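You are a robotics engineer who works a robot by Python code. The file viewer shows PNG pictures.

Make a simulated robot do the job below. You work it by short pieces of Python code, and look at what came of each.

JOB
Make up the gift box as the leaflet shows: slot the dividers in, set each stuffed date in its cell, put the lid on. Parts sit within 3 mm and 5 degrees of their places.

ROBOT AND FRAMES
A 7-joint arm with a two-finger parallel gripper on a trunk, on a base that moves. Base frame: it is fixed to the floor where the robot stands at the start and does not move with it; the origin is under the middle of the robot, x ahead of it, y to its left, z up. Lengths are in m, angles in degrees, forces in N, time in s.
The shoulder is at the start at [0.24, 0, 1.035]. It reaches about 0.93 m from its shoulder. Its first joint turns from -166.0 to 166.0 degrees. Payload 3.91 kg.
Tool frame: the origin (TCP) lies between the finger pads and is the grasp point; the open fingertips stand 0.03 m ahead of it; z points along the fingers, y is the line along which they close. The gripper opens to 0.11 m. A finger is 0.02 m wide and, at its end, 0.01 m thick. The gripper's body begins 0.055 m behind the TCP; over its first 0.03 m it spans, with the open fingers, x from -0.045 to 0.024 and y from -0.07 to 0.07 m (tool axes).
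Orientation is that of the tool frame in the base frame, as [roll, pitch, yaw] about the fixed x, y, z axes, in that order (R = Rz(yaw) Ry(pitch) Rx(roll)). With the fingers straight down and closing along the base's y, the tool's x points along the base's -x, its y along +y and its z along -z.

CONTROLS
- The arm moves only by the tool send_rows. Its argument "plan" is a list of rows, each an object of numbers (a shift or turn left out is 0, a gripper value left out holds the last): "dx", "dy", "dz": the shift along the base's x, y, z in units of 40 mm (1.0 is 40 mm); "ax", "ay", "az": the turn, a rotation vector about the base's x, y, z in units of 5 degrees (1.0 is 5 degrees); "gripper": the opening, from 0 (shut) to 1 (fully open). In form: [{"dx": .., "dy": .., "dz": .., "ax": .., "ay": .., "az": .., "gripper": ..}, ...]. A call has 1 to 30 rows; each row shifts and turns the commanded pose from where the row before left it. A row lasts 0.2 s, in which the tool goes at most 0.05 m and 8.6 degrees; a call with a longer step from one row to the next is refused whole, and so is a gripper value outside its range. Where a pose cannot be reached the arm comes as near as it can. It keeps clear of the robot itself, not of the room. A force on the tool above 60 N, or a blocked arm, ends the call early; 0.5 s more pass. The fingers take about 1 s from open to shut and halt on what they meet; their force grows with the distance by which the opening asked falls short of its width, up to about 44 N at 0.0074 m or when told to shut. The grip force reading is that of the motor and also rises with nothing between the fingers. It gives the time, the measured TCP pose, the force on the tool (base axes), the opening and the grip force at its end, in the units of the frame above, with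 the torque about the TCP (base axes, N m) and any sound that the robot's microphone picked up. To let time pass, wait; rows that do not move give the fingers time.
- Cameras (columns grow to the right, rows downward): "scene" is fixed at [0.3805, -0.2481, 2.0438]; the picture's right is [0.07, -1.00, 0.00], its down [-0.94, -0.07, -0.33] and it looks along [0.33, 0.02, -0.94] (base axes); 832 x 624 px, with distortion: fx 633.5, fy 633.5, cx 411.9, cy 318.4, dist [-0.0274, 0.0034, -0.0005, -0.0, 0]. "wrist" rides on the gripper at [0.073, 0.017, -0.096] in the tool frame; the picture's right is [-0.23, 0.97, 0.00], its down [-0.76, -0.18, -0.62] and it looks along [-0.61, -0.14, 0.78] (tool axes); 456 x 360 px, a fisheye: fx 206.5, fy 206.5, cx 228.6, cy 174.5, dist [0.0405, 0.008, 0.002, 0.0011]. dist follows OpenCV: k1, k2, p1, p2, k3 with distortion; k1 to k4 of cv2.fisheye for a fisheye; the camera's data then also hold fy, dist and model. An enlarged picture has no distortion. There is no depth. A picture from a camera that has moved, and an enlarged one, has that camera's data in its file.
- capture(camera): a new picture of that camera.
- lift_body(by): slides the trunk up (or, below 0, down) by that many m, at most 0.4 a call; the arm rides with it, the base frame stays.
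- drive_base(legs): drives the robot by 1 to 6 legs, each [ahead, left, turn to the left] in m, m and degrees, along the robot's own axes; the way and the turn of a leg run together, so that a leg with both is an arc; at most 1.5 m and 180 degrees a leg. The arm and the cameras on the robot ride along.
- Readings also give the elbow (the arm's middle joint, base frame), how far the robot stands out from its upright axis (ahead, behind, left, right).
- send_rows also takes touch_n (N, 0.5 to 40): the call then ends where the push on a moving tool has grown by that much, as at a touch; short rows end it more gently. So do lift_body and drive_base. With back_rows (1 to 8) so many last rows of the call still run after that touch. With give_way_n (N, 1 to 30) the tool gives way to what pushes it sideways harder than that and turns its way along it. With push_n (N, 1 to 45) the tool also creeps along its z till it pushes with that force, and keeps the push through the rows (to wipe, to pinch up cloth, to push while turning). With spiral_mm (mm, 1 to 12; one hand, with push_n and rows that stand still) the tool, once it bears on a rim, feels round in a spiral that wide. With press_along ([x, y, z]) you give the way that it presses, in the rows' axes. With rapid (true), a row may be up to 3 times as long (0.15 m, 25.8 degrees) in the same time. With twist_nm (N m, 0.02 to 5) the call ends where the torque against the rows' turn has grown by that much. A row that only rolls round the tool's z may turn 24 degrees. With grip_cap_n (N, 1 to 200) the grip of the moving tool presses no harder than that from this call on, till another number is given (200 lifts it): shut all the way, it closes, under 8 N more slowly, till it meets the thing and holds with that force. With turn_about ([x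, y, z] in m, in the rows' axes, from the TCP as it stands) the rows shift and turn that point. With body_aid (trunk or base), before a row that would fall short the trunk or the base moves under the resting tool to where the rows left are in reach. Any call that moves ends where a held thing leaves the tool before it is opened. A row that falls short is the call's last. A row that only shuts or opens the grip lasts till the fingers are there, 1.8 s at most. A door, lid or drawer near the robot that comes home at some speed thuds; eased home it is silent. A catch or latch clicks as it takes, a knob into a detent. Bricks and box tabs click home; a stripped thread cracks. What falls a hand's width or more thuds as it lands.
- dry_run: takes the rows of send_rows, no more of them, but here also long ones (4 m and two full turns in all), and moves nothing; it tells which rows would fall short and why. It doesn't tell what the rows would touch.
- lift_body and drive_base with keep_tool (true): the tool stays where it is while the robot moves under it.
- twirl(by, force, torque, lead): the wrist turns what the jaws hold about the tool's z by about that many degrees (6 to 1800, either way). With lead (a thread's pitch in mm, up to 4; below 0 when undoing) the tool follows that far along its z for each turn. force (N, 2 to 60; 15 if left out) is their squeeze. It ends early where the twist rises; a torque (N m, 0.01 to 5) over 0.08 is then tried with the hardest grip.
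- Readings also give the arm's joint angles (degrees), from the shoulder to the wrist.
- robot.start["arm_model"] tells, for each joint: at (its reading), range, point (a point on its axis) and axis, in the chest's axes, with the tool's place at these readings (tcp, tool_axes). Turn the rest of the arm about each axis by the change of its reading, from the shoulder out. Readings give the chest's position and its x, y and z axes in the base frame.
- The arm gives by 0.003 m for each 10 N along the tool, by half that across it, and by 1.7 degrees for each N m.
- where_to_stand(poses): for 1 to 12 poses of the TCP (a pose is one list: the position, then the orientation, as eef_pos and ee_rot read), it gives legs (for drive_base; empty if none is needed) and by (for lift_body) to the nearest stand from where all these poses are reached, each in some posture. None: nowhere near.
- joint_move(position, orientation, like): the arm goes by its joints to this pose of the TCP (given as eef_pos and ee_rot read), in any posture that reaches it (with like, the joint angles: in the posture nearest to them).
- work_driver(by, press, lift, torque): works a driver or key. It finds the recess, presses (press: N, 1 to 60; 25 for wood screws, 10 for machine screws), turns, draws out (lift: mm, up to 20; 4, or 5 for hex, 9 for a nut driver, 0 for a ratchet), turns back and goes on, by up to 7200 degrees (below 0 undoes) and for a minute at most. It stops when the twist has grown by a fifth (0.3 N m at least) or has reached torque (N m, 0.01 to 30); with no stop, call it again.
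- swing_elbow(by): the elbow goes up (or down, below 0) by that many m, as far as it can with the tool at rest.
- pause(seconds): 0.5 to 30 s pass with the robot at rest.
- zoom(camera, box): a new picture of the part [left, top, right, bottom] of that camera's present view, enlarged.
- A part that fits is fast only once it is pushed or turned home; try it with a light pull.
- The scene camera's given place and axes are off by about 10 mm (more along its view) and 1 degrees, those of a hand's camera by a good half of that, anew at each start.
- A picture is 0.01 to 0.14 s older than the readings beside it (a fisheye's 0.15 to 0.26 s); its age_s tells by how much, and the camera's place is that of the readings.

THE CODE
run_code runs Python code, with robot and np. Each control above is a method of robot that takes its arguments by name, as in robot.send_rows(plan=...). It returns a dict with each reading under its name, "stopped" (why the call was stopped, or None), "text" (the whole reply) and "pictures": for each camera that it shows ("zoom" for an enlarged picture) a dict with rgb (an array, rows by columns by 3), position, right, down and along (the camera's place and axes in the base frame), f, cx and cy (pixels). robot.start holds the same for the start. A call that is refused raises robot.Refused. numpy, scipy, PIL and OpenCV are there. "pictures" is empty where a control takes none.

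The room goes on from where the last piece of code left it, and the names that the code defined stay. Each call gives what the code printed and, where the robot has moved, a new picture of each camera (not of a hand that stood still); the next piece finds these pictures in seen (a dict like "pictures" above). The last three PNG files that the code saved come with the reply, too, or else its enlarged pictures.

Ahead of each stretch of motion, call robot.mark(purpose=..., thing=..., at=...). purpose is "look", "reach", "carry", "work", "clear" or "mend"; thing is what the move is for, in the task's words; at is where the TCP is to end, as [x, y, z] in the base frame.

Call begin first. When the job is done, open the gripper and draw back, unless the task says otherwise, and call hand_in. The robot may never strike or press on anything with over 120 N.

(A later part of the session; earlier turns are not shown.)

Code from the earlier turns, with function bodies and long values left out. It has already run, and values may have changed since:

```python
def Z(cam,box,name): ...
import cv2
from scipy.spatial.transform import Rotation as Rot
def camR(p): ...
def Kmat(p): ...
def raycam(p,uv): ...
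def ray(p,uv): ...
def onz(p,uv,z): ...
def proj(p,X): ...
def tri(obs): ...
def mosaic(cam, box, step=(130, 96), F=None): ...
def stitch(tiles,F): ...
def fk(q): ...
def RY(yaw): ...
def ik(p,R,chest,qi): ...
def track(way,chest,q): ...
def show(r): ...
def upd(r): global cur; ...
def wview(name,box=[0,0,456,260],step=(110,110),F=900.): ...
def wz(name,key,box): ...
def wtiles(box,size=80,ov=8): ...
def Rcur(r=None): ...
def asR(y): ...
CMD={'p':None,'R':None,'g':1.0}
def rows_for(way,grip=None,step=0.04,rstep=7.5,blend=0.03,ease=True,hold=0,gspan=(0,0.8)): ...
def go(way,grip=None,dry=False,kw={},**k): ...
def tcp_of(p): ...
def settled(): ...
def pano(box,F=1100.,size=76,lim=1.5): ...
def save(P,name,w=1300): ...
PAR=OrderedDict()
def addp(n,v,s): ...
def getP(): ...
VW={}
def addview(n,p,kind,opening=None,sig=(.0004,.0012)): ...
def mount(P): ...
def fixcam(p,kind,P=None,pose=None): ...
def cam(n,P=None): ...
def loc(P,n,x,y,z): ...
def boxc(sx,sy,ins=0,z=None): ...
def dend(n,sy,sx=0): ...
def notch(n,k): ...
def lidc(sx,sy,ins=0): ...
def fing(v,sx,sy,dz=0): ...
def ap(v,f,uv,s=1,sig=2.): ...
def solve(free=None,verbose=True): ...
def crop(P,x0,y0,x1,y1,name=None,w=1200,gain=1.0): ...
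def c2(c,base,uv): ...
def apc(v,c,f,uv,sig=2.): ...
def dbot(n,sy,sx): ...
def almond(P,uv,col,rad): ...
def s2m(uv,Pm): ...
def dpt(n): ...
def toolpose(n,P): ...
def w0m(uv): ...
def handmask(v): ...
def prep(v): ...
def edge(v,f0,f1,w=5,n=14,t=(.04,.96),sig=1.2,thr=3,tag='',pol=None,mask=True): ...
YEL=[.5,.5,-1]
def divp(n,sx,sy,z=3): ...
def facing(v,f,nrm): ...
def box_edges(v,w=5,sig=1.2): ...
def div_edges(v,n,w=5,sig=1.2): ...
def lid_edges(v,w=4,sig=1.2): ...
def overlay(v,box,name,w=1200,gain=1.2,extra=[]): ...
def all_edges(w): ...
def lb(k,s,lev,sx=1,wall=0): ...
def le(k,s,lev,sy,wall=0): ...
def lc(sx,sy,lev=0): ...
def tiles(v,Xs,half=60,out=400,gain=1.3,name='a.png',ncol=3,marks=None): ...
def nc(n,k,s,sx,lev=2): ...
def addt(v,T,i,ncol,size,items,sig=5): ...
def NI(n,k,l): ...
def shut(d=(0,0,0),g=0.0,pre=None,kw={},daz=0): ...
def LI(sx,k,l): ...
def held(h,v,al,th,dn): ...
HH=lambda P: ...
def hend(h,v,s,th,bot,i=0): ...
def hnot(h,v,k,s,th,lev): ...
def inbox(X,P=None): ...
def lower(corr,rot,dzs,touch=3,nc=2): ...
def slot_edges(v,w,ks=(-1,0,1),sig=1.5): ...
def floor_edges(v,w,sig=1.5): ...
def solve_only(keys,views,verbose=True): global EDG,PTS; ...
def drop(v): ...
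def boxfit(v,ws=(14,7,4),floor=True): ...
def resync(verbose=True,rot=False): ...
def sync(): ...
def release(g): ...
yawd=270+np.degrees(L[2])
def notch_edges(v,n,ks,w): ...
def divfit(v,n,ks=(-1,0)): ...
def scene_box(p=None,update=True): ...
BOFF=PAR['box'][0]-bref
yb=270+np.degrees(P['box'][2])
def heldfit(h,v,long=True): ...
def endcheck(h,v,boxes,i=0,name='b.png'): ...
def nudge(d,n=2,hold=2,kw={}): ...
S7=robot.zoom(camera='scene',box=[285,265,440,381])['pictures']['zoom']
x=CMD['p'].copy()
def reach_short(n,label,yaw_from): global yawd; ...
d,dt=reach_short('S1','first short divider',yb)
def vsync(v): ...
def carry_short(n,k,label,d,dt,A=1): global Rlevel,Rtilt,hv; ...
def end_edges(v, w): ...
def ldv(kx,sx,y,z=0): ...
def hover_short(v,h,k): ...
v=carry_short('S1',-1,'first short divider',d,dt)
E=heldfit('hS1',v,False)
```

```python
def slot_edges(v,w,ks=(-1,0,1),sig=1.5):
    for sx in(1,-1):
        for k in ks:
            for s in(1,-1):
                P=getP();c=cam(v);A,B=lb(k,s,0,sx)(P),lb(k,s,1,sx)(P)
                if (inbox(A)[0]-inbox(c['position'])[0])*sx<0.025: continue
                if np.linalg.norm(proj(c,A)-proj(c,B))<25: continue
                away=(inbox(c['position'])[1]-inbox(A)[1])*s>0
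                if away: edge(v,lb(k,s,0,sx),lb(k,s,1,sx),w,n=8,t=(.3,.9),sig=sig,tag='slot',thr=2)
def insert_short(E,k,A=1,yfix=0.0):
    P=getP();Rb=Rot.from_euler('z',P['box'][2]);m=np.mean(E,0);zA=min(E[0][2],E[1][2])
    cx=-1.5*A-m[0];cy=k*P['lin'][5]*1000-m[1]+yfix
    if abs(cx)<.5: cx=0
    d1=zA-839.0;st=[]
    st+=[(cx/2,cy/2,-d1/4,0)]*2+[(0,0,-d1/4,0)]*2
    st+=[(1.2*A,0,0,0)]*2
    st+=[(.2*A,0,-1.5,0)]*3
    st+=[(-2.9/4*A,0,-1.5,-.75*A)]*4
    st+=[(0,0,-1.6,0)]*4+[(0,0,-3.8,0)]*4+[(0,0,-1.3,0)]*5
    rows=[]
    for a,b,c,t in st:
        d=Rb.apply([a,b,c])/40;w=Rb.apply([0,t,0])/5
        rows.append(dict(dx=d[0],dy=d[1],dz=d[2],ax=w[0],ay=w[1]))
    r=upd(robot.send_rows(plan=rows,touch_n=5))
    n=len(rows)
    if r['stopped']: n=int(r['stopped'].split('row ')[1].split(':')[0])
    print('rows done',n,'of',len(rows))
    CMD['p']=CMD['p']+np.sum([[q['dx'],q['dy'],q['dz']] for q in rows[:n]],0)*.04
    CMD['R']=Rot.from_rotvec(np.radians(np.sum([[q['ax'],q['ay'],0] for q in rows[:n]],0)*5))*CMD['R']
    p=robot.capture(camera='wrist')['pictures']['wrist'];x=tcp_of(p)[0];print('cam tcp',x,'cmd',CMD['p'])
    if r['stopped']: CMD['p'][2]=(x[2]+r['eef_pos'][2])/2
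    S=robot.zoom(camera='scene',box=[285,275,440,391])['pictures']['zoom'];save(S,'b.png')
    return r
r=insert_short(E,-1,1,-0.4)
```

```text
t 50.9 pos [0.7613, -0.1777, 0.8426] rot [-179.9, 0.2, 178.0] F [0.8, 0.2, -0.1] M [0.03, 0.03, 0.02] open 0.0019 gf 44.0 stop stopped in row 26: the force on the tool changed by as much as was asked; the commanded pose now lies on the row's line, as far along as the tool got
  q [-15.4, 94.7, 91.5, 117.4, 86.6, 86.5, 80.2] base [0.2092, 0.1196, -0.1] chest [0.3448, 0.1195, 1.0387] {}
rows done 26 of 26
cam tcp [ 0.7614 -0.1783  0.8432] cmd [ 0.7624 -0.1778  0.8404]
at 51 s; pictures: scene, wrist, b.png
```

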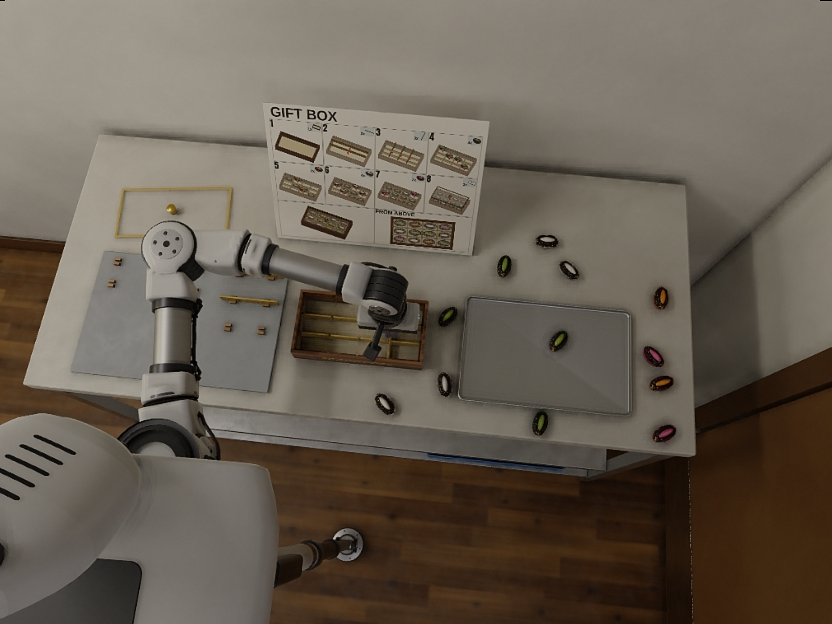

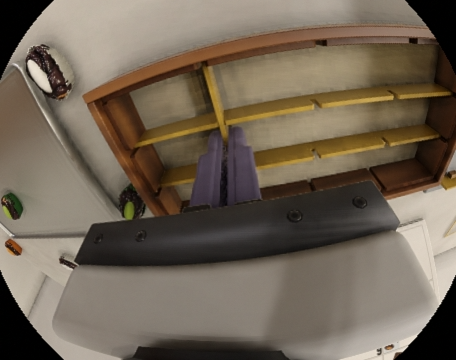

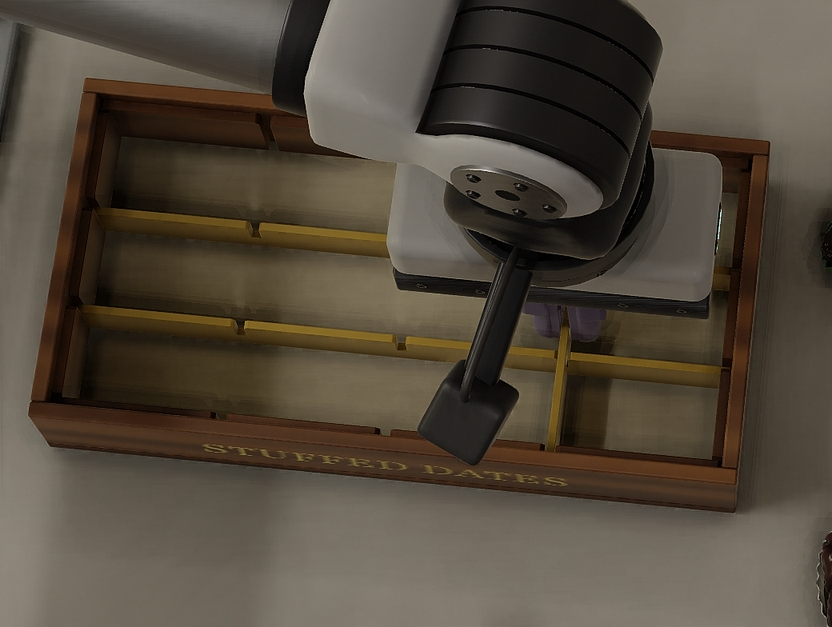

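```python
x=CMD['p'].copy()
robot.mark(purpose='clear',thing='first short divider',at=[x[0],x[1],0.895])
release(0.22)
d,dt=reach_short('S2','second short divider',Rlevel)
```

```text
t 51.6 pos [0.7613, -0.1777, 0.8426] rot [-179.9, 0.1, 178.0] F [0.1, 0.1, 0.1] M [0.0, 0.0, 0.02] open 0.0238 gf 0.1 stop None
  q [-15.4, 94.7, 91.5, 117.4, 86.6, 86.5, 80.2] base [0.2092, 0.1196, -0.1] chest [0.3448, 0.1195, 1.0387] {}
t 55.2 pos [0.8128, 0.1173, 0.8433] rot [-179.8, -0.1, -92.0] F [-1.3, -0.1, -0.3] M [-0.03, 0.0, 0.02] open 0.0238 gf 0.1 stop None
  q [-64.9, 97.1, 91.9, 130.4, 86.0, 83.8, 27.0] base [0.2092, 0.1196, -0.1] chest [0.3455, 0.1189, 1.0405] {}
  err mm [ 0.7 -2.2 -0.2] deg [-0.11 -0.2   0.08]
  cam tcp [0.812  0.1194 0.8431] [-179.86   -0.1   -92.09] mean vs cmd mm [ 0.2 -1.  -0.3] deg [-0.11 -0.14 -0.01] | eef-cam [ 0.8 -2.1  0.2]
v_gS2 [-1.6  0.1 -0.3  0.   0.1  0. ] +- [0.2 1.  1.  2.  2.  1.6]
[('S2top', 5, -0.0, 1.1)] []
divider top middle from tcp (base) [  1.8012   0.0962 -16.1337] in tool [-0.1914 -1.7583 16.1376]
box [ 763.6 -117.4  -34.2] moved [0.4 0.9 1.9]
[ 0.7636 -0.1175 -0.0332]
at 55 s; pictures: scene, wrist, a.png, b.png
```

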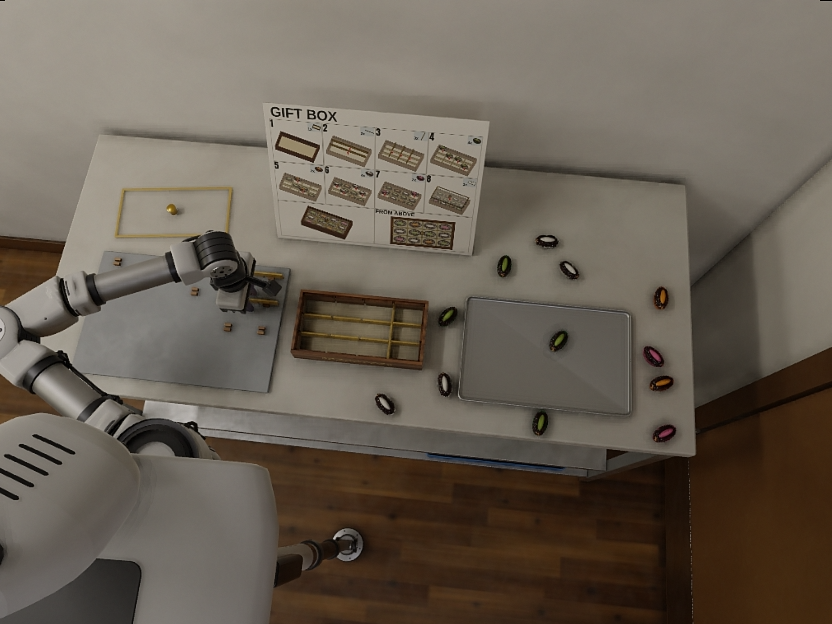

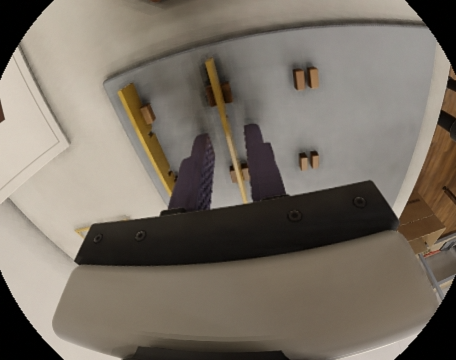

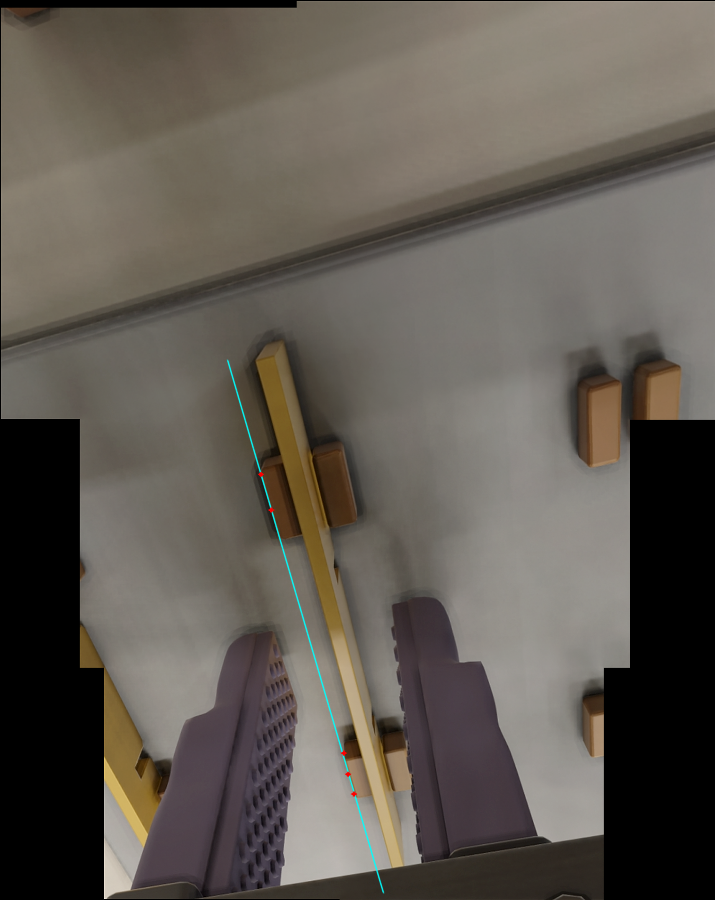

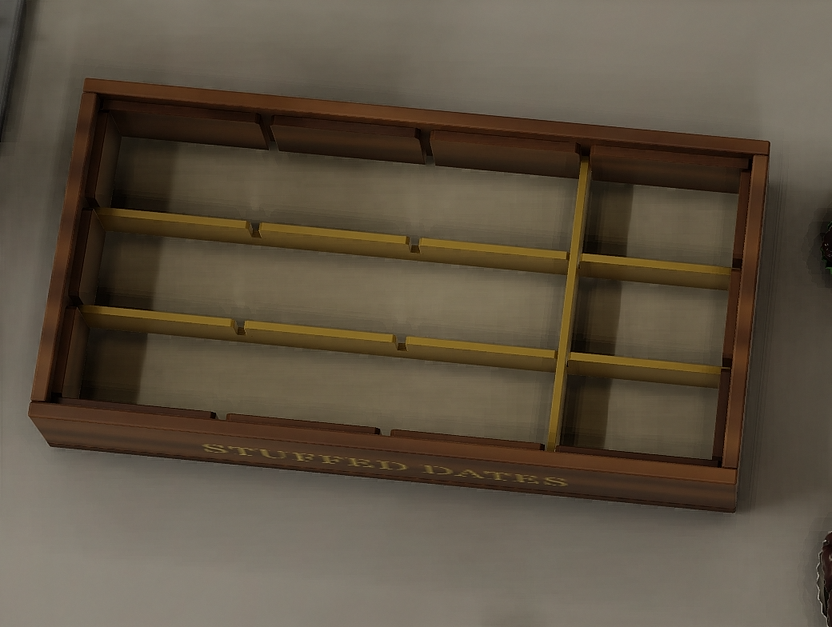

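```python
def refit_short(n,uv=None):
    v='g'+n;p=VW[v]['p'];s=900/max(p['rgb'].shape[:2])
    PAR['v_'+v][0][:]=0;drop(v)
    if uv is not None:
        ap(v,divp(n,1,-1),uv,s,1.5);solve_only(['v_'+v],[v],verbose=False)
    for i,w in enumerate((6,4)):
        drop(v);div_edges(v,n,w);edge(v,divp(n,1,-1),divp(n,-1,-1),w,n=3,t=(.3,.7),tag='end',sig=1.,pol=YEL,thr=1.5);solve_only(['v_'+v],[v],verbose=i==1)
    P=getP();x,R=toolpose(v,P);d=dend(n,0)(P)-x;print('divider top middle from tcp (base)',d*1000,'in tool',R.T@d*1000)
    overlay(v,(0,0,p['rgb'].shape[1],p['rgb'].shape[0]),'a.png',900);return d,R.T@d
d,dt=refit_short('S2',(257,359))
```

```text
v_gS2 [ 2.1 -1.1  0.2 -0.3 -0.1  2. ] +- [0.2 0.1 1.  2.  2.  1.6]
[('S2top', 15, -0.2, 0.4), ('end', 3, 0.1, 0.1)] [array([-1.3,  0.7])]
divider top middle from tcp (base) [ -1.9705   1.2673 -16.6244] in tool [-1.2341  2.0567 16.6164]
at 55 s; pictures: a.png
```

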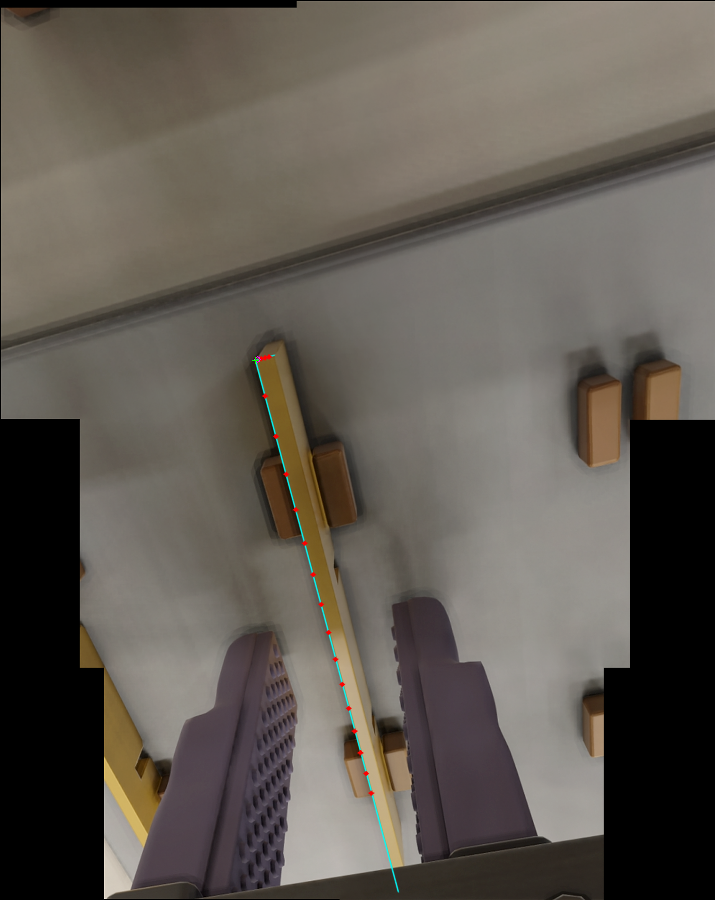

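```python
v=carry_short('S2',0,'second short divider',d,dt)
boxfit(v);E=heldfit('hS2',v,False)
overlay(v,(0,300,2400,1900),'a.png',1300)
endcheck('hS2',v,[[320,335,400,395],[325,275,405,335]],1)
```

```text
vision tcp [0.8141 0.1182 0.8433] vs cmd [ 1.8 -0.3  0.1]
t 56.3 pos [0.8111, 0.1188, 0.8438] rot [-179.7, -0.1, -92.2] F [0.0, -0.1, -0.4] M [0.02, 0.0, -0.02] open 0.0018 gf 44.2 stop None
  q [-65.0, 97.1, 91.9, 130.6, 86.0, 83.8, 26.9] base [0.2092, 0.1196, -0.1] chest [0.3455, 0.1189, 1.0405] {}
t 59.8 pos [0.7614, -0.116, 0.8857] rot [-179.7, -3.1, 178.1] F [0.1, 0.6, -0.2] M [0.0, 0.01, 0.0] open 0.0018 gf 44.4 stop None
  q [-26.3, 96.1, 85.3, 123.0, 79.4, 90.0, 84.9] base [0.2092, 0.1196, -0.1] chest [0.3455, 0.1188, 1.0405] {}
  err mm [-1.4  1.5 -0.5] deg [-0.3   0.11  0.02]
cam tcp [ 0.7627 -0.1157  0.8838] cmd [ 0.7628 -0.1175  0.8862]
v_hS2a [ 0.8  0.   1.4 -7.1  0.9  2.6] +- [0.2 0.2 0.1 1.3 1.5 1.1]
[('boxrim', 9, 0.8, 0.3), ('boxrim', 8, 0.1, 0.9), ('slot', 5, 1.1, 0.1), ('floor', 9, -2.5, 1.0), ('floor', 15, 1.4, 1.6)] []
tool in box [ -0.1985   1.807  885.2523] [-179.21   -3.07  178.33]
hS2 [-1.6  0.  16.6  0.1  0.1] +- [0.1 0.1 0.5 4.  2.4]
[('boxrim', 9, 0.8, 0.3), ('boxrim', 8, 0.1, 0.9), ('slot', 5, 1.1, 0.1), ('floor', 9, -2.5, 1.0), ('floor', 15, 1.4, 1.6), ('h', 23, -0.0, 0.2), ('hn', 3, -0.0, 0.2)] []
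ends in box [array([-60.7811,   1.1159, 852.3934]), array([ 59.6259,   1.5827, 845.9275])] middle [ -0.5776   1.3493 849.1604]
at 60 s; pictures: scene, wrist, a.png, b.png
```

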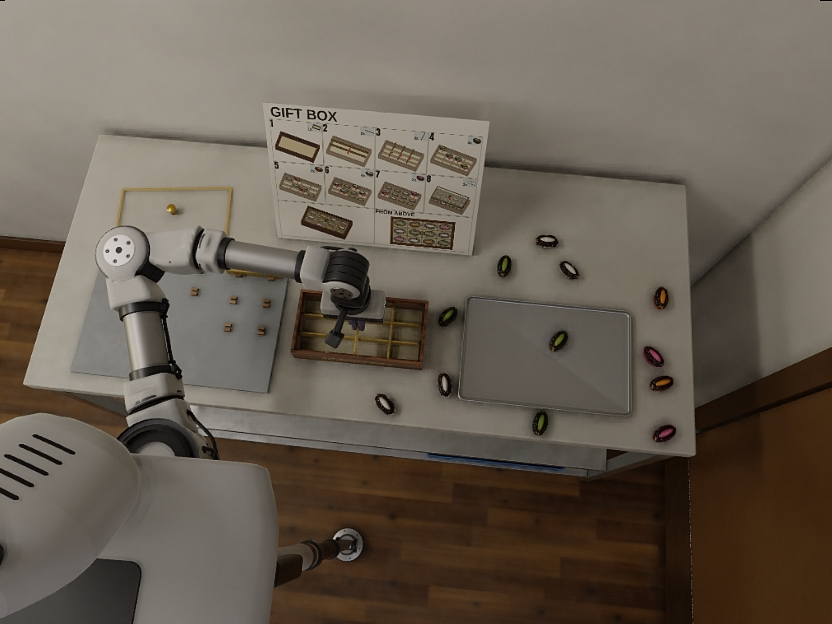

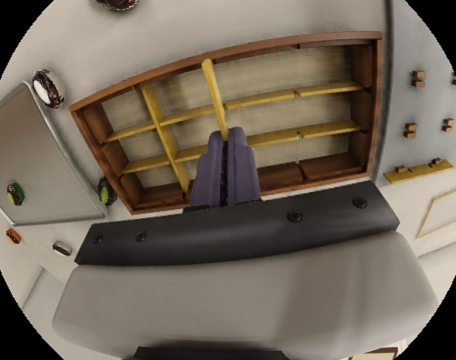

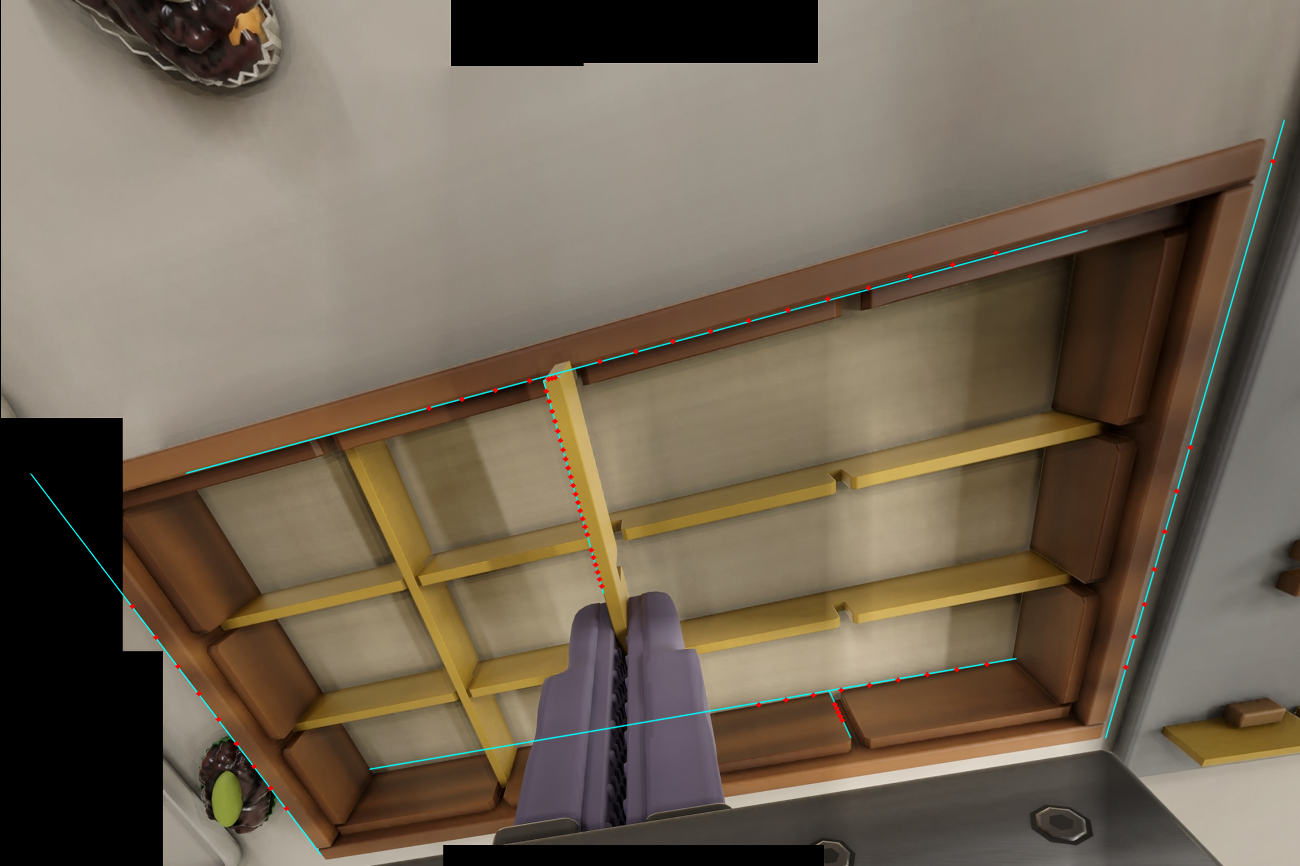

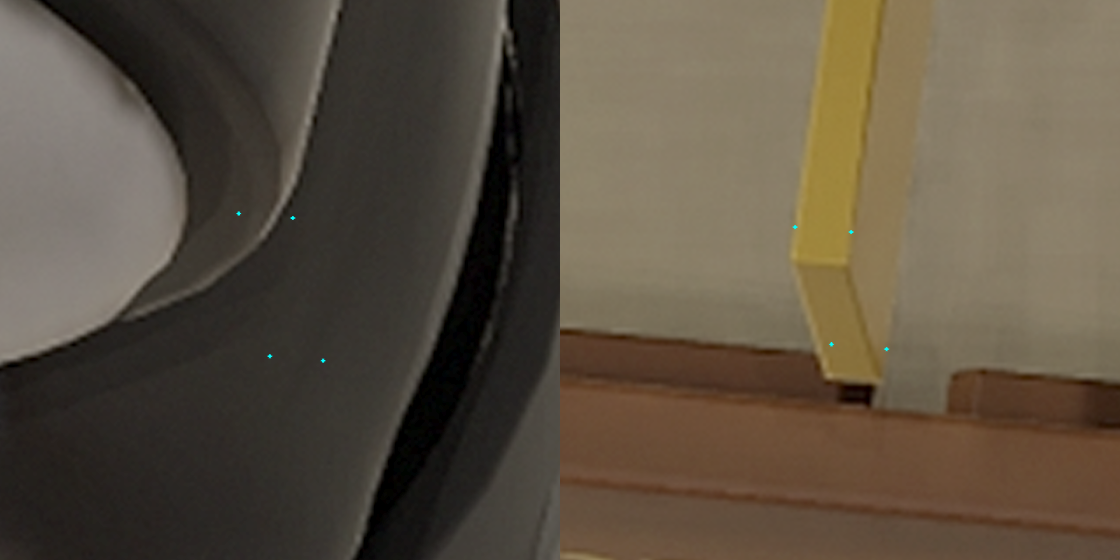

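```python
def vis_floor(v):
    P=getP();cb=inbox(cam(v)['position']);o=[]
    for sx in(1,-1):
        if P['lin'][0]-cb[0]*sx>0.004: o.append((lc(sx,1),lc(sx,-1)))
    for sy in(1,-1):
        if P['lin'][1]-cb[1]*sy>0.004: o.append((lc(1,sy),lc(-1,sy)))
    return o
def rim_list(v):
    P=getP();cb=inbox(cam(v)['position']);o=[]
    for a,b,i,s in [((1,1),(1,-1),0,1),((-1,-1),(-1,1),0,-1),((1,-1),(-1,-1),1,-1),((-1,1),(1,1),1,1)]:
        out=cb[i]*s-P['boxd'][i]/2
        if out<0.001: o.append((boxc(*a),boxc(*b)))
        elif out>0.012: o.append((boxc(*a,z='zt'),boxc(*b,z='zt')))
    return o
def coarse(v,E,rng=(5,5,2),st=.5):
    prep(v);g=VW[v]['g'];f=cv2.GaussianBlur(np.log(g[...,2]+8)*2-np.log(g[...,0]+8),(0,0),1.5);m=VW[v]['m'];P=getP();c=cam(v);H,W=f.shape
    X=[];N=[]
    for f0,f1 in E:
        A,B=f0(P),f1(P);Xs=A+np.outer(np.linspace(.03,.97,40),B-A);Xs=Xs[((Xs-c['position'])@c['along'])>.03]
        U=proj(c,Xs);d=proj(c,Xs+(B-A)*1e-3)-U;d/=np.linalg.norm(d,axis=1,keepdims=True)
        ok=(U[:,0]>5)&(U[:,0]<W-5)&(U[:,1]>5)&(U[:,1]<H-5);X.append(Xs[ok]);N.append(np.c_[-d[:,1],d[:,0]][ok])
    X=np.vstack(X);N=np.vstack(N);best=(-1,None)
    for dz in np.arange(-rng[2],rng[2]+.1,1.):
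        for dx in np.arange(-rng[0],rng[0]+.1,st):
            for dy in np.arange(-rng[1],rng[1]+.1,st):
                U=proj(c,X-np.array([dx,dy,dz])/1000);a=(U+4*N).round().astype(int);b=(U-4*N).round().astype(int)
                for q in(a,b): q[:,0]=q[:,0].clip(0,W-1);q[:,1]=q[:,1].clip(0,H-1)
                s=(np.minimum(np.abs(f[a[:,1],a[:,0]]-f[b[:,1],b[:,0]]),.9)*~(m[a[:,1],a[:,0]]|m[b[:,1],b[:,0]])).sum()
                if s>best[0]: best=(s,(dx,dy,dz))
    PAR['v_'+v][0][:3]+=np.array(best[1])/1000;return best
def boxfit(v,ws=(6,4),floor=True,rng=(5,5,2)):
    PAR['v_'+v][0][:]=0;PAR['v_'+v][2][:3]=.002
    E=rim_list(v)+(vis_floor(v) if floor else []);b=coarse(v,E,rng)
    for i,w in enumerate(ws):
        drop(v);slot_edges(v,w)
        for f0,f1 in E: edge(v,f0,f1,w,n=24,tag='e',pol=[.1,.4,.9],thr=2.5)
        solve_only(['v_'+v],[v],verbose=i==len(ws)-1)
    x,R=toolpose(v,getP());print('coarse',b,'tool in box',inbox(x)*1000,Rot.from_matrix(R).as_euler('xyz',degrees=True).round(2))
boxfit(v);E=heldfit('hS2',v,False)
overlay(v,(0,300,2400,1900),'a.png',1300)
endcheck('hS2',v,[[320,335,400,395],[325,275,405,335]],1)
```

```text
v_hS2a [-1.3 -0.5  2.8  2.3  1.4 -1.2] +- [0.1 0.2 0.1 1.3 1.2 0.7]
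[('slot', 4, -1.0, 0.1), ('e', 22, 0.0, 0.2), ('e', 15, -1.0, 0.4), ('e', 20, 0.5, 0.3), ('e', 14, -0.1, 0.2), ('e', 18, 0.2, 0.6), ('e', 20, 0.9, 0.2)] []
coarse (np.float32(129.77562), (np.float64(-1.0), np.float64(0.0), np.float64(2.0))) tool in box [ -2.2808   1.1746 886.6339] [-179.75   -3.11  178.14]
hS2 [-1.6  0.  16.6  0.1  0.2] +- [0.1 0.1 0.5 4.  2.4]
[('slot', 4, -1.0, 0.1), ('e', 22, 0.0, 0.2), ('e', 15, -1.0, 0.4), ('e', 20, 0.5, 0.3), ('e', 14, -0.1, 0.2), ('e', 18, 0.2, 0.6), ('e', 20, 0.9, 0.2), ('h', 23, -0.0, 0.2), ('hn', 3, -0.0, 0.2)] []
ends in box [array([-62.8916,   1.0236, 853.8217]), array([ 57.5109,   1.0918, 847.2576])] middle [ -2.6903   1.0577 850.5397]
at 60 s; pictures: a.png, b.png
```

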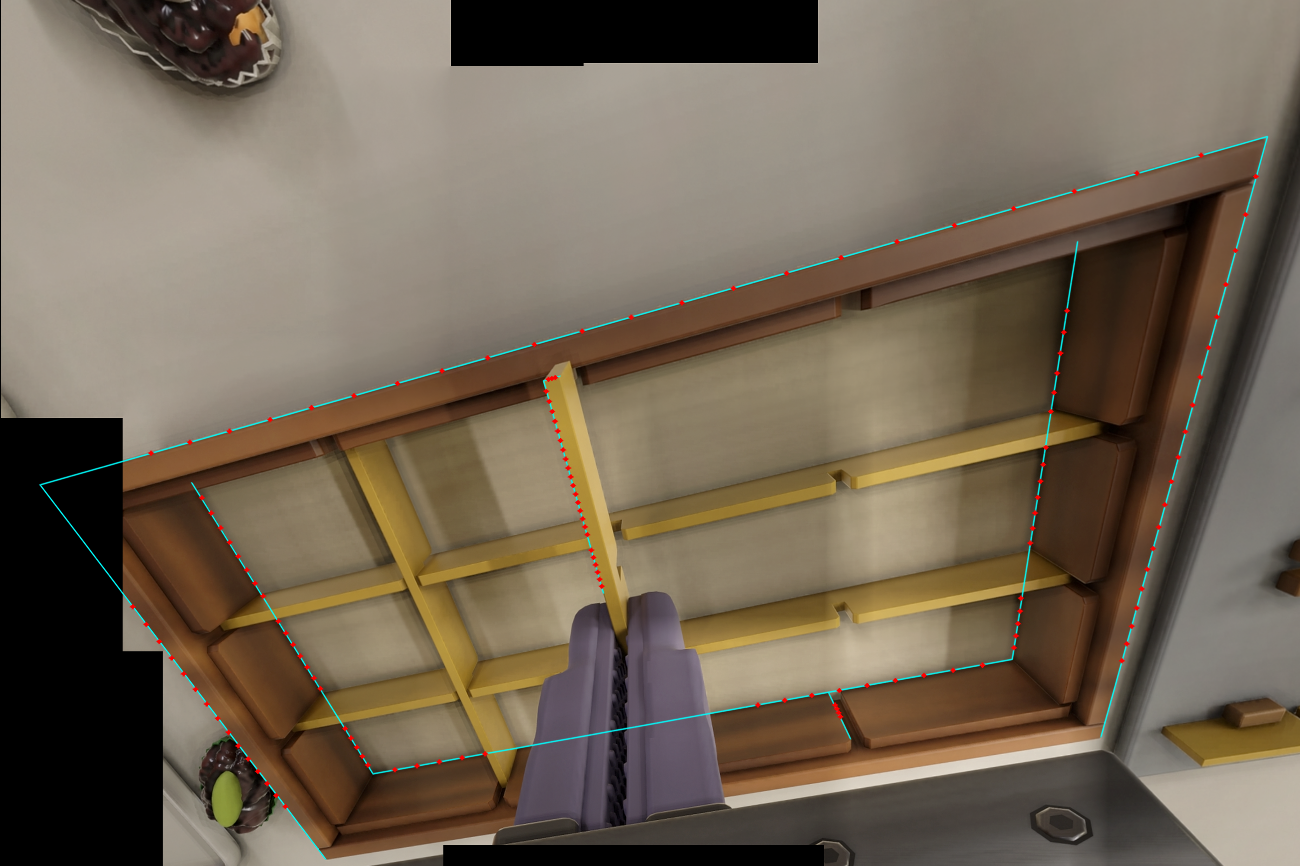

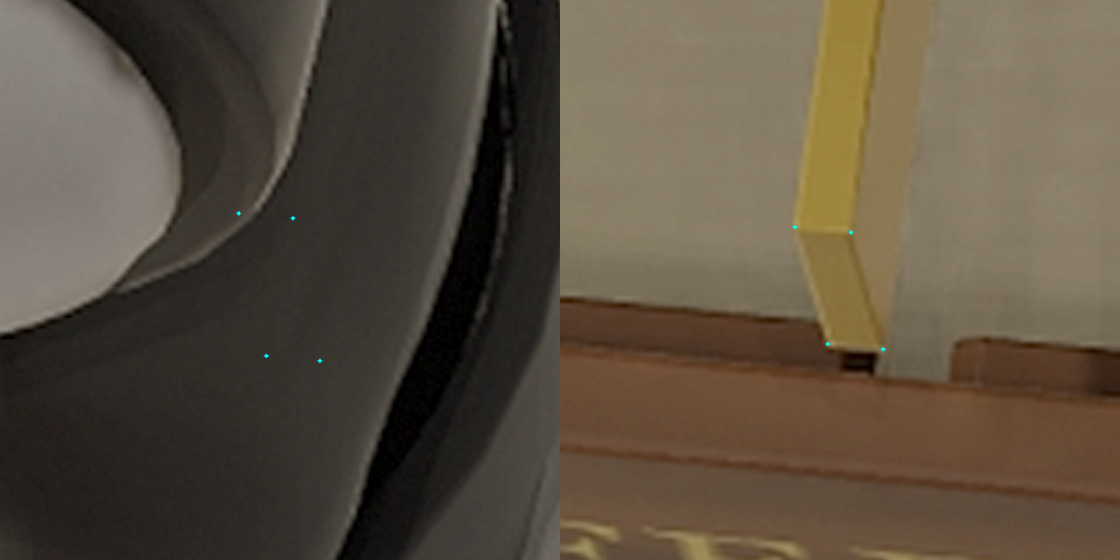

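```python
vsync(v)
r=insert_short(E,0,1,0)
```

```text
vision tcp [ 0.7614 -0.1163  0.8866] vs cmd [-1.4  1.2  0.4]
t 65.5 pos [0.7619, -0.1168, 0.843] rot [179.9, -0.1, 177.9] F [0.6, 0.0, 0.6] M [0.02, 0.03, 0.01] open 0.0018 gf 44.0 stop stopped in row 26: the force on the tool changed by as much as was asked; the commanded pose now lies on the row's line, as far along as the tool got
  q [-25.7, 94.4, 90.4, 124.8, 86.5, 87.1, 83.1] base [0.2092, 0.1196, -0.1] chest [0.345, 0.1201, 1.0371] {}
rows done 26 of 26
cam tcp [ 0.7612 -0.1169  0.8431] cmd [ 0.7626 -0.1174  0.8398]
at 66 s; pictures: scene, wrist, b.png
```

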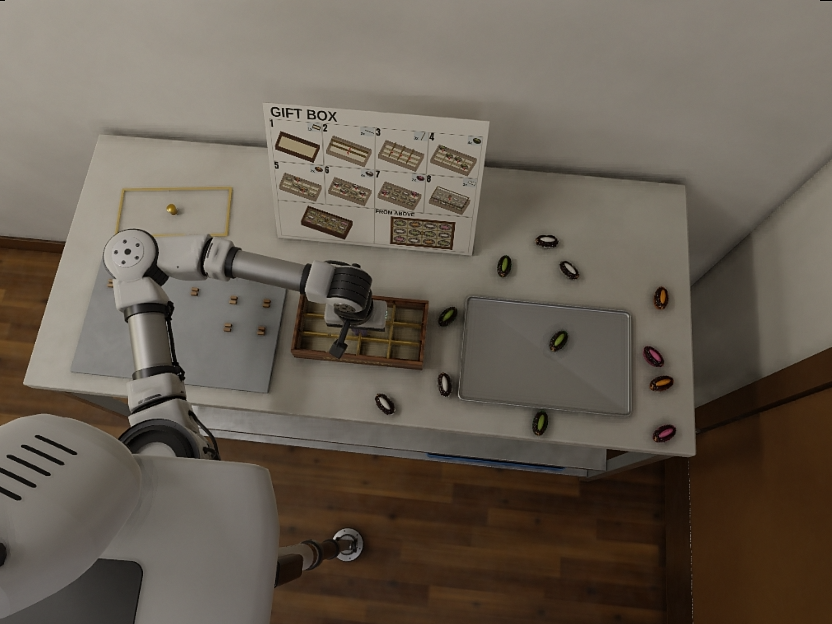

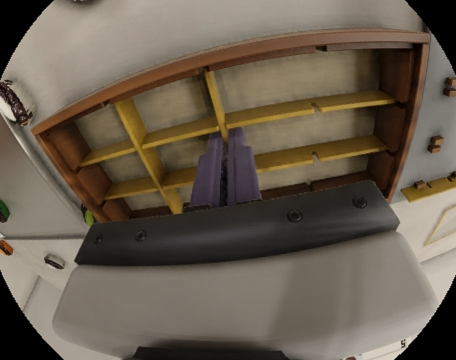

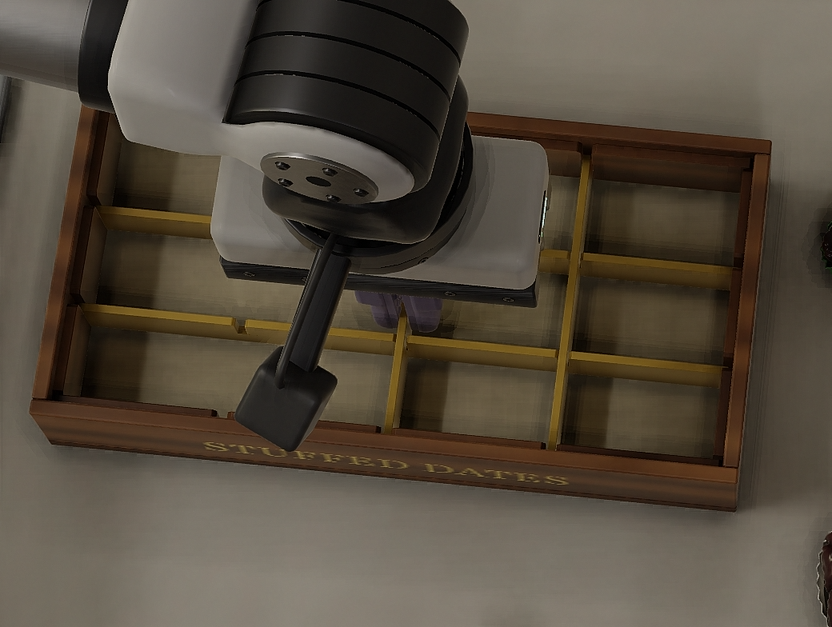

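```python
x=CMD['p'].copy()
robot.mark(purpose='clear',thing='second short divider',at=[x[0],x[1],0.895])
release(0.22)
d,dt=reach_short('S3','third short divider',Rlevel)
```

```text
t 66.3 pos [0.7619, -0.1168, 0.8429] rot [179.9, -0.2, 177.9] F [0.1, -0.8, -0.3] M [0.0, -0.04, -0.05] open 0.0242 gf 0.1 stop None
  q [-25.7, 94.4, 90.4, 124.8, 86.5, 87.1, 83.1] base [0.2092, 0.1196, -0.1] chest [0.345, 0.1201, 1.0371] {}
t 69.9 pos [0.8715, 0.1159, 0.8431] rot [179.9, -0.1, -92.0] F [-0.6, -0.4, 0.3] M [-0.01, 0.03, 0.0] open 0.0242 gf 0.0 stop None
  q [-58.9, 96.8, 92.1, 118.9, 84.9, 85.0, 32.3] base [0.2092, 0.1196, -0.1] chest [0.345, 0.12, 1.0374] {}
  err mm [-0.6 -1.5 -0.4] deg [-0.1  0.1 -0. ]
  cam tcp [0.8711 0.1163 0.8438] [179.85  -0.05 -91.88] mean vs cmd mm [-0.9 -1.2  0. ] deg [-0.05  0.15  0.12] | eef-cam [ 0.4 -0.4 -0.7]
v_gS3 [ 1.4  0.4  0.2 -0.3 -0.1  2. ] +- [0.2 0.1 1.  2.  2.  1.6]
[('S3top', 15, -0.0, 0.8), ('end', 3, -0.0, 0.4)] []
divider top middle from tcp (base) [ -0.3282   0.6273 -17.3476] in tool [-0.6379  0.3028 17.3477]
box [ 764.2 -117.8  -36.3] moved [ 0.6 -0.3 -3.1]
[ 0.7643 -0.1179 -0.0354]
at 70 s; pictures: scene, wrist, a.png, b.png
```

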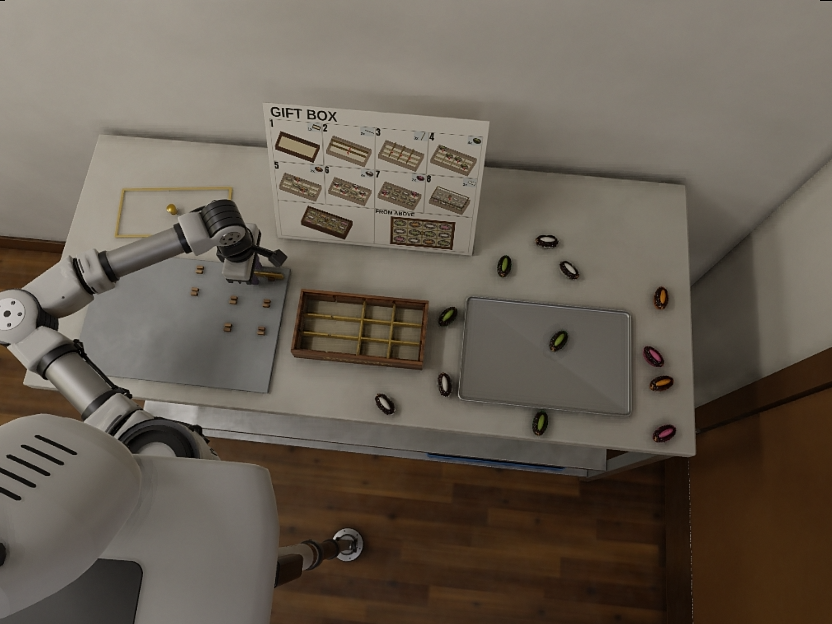

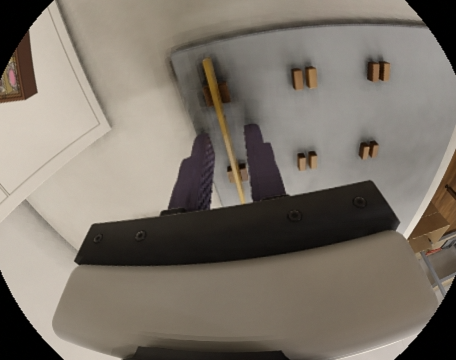

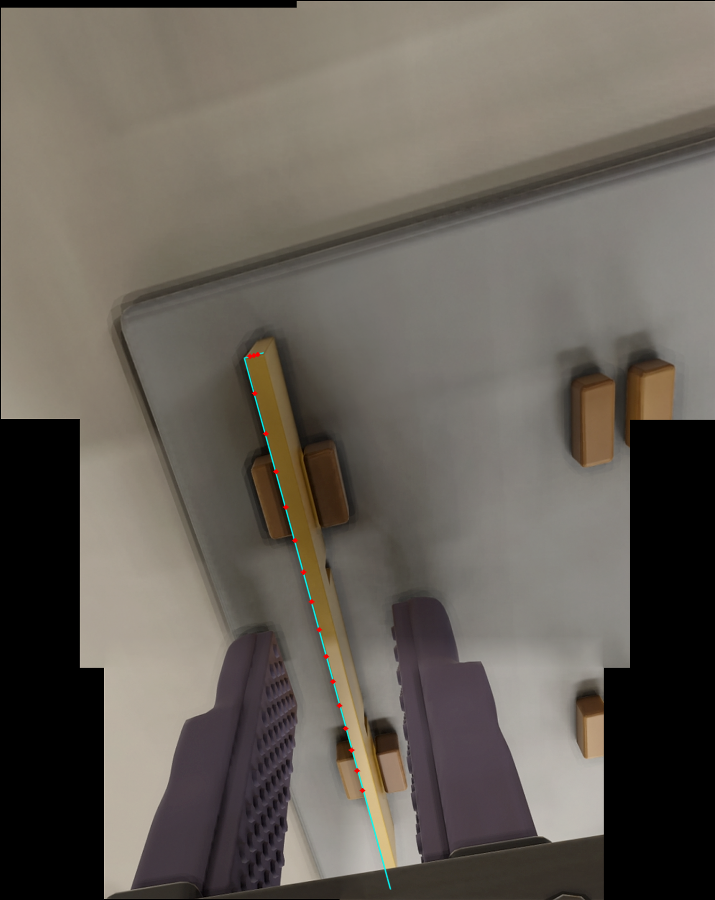

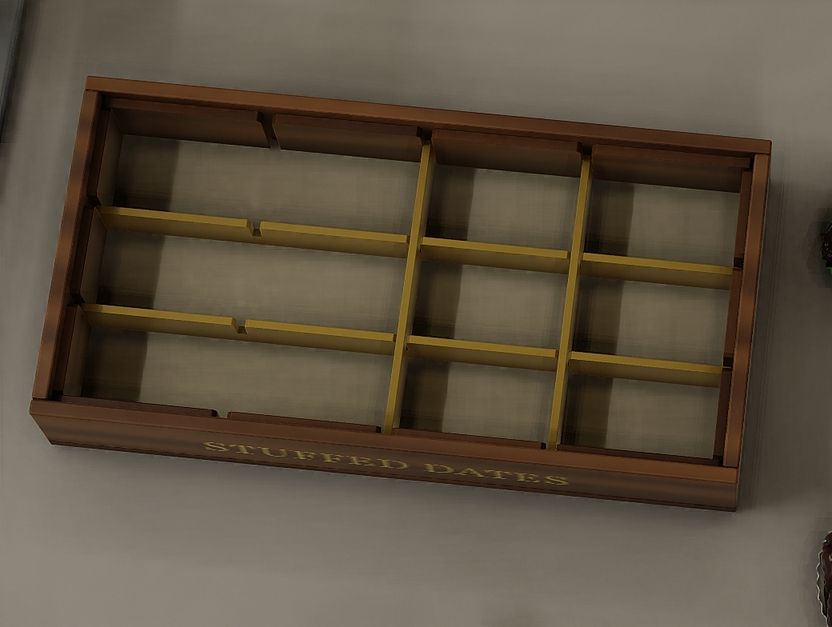

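```python
v=carry_short('S3',1,'third short divider',d,dt)
boxfit(v);E=heldfit('hS3',v,False)
overlay(v,(0,300,2400,1900),'a.png',1300)
endcheck('hS3',v,[[290,330,370,390],[295,275,375,335]],1)
```

```text
vision tcp [0.8725 0.1168 0.844 ] vs cmd [1.2 0.6 0.5]
t 71.1 pos [0.8717, 0.1164, 0.8434] rot [179.9, -0.1, -92.0] F [-0.9, 0.0, 0.6] M [0.04, 0.01, -0.02] open 0.0018 gf 44.0 stop None
  q [-59.0, 96.8, 92.1, 118.9, 85.0, 84.9, 32.4] base [0.2092, 0.1196, -0.1] chest [0.345, 0.1201, 1.0374] {}
t 74.6 pos [0.7649, -0.0561, 0.8869] rot [-179.9, -2.9, 178.0] F [-0.6, 0.2, 0.0] M [-0.03, 0.04, -0.01] open 0.0018 gf 43.9 stop None
  q [-36.5, 95.7, 83.5, 128.4, 78.6, 91.4, 89.6] base [0.2092, 0.1196, -0.1] chest [0.345, 0.12, 1.0374] {}
  err mm [-1.3  1.  -0. ] deg [-0.1  -0.1   0.03]
cam tcp [ 0.763  -0.0563  0.8874] cmd [ 0.7662 -0.0571  0.8869]
v_hS3a [ 1.5 -0.2  1.  -0.6  0.4 -1.4] +- [0.3 0.2 0.3 1.6 1.9 1.2]
[('slot', 4, 0.0, 0.1), ('e', 21, 0.6, 0.2), ('e', 12, 0.0, 0.1), ('e', 20, 1.1, 2.0), ('e', 7, -0.1, 0.1)] []
coarse (np.float32(74.52093), (np.float64(1.0), np.float64(0.0), np.float64(1.0))) tool in box [ -1.9234  61.4466 888.4647] [-179.96   -3.03  177.91]
hS3 [-0.5  0.1 17.4 -0.1  0.2] +- [0.1 0.1 0.5 4.  2.4]
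[('slot', 4, 0.0, 0.1), ('e', 21, 0.6, 0.2), ('e', 12, 0.0, 0.1), ('e', 20, 1.1, 2.0), ('e', 7, -0.1, 0.1), ('h', 23, -0.1, 0.2), ('hn', 3, 0.0, 0.1)] []
ends in box [array([-63.5394,  61.5744, 854.8011]), array([ 56.8738,  61.4204, 848.4362])] middle [ -3.3328  61.4974 851.6187]
at 75 s; pictures: scene, wrist, a.png, b.png
```

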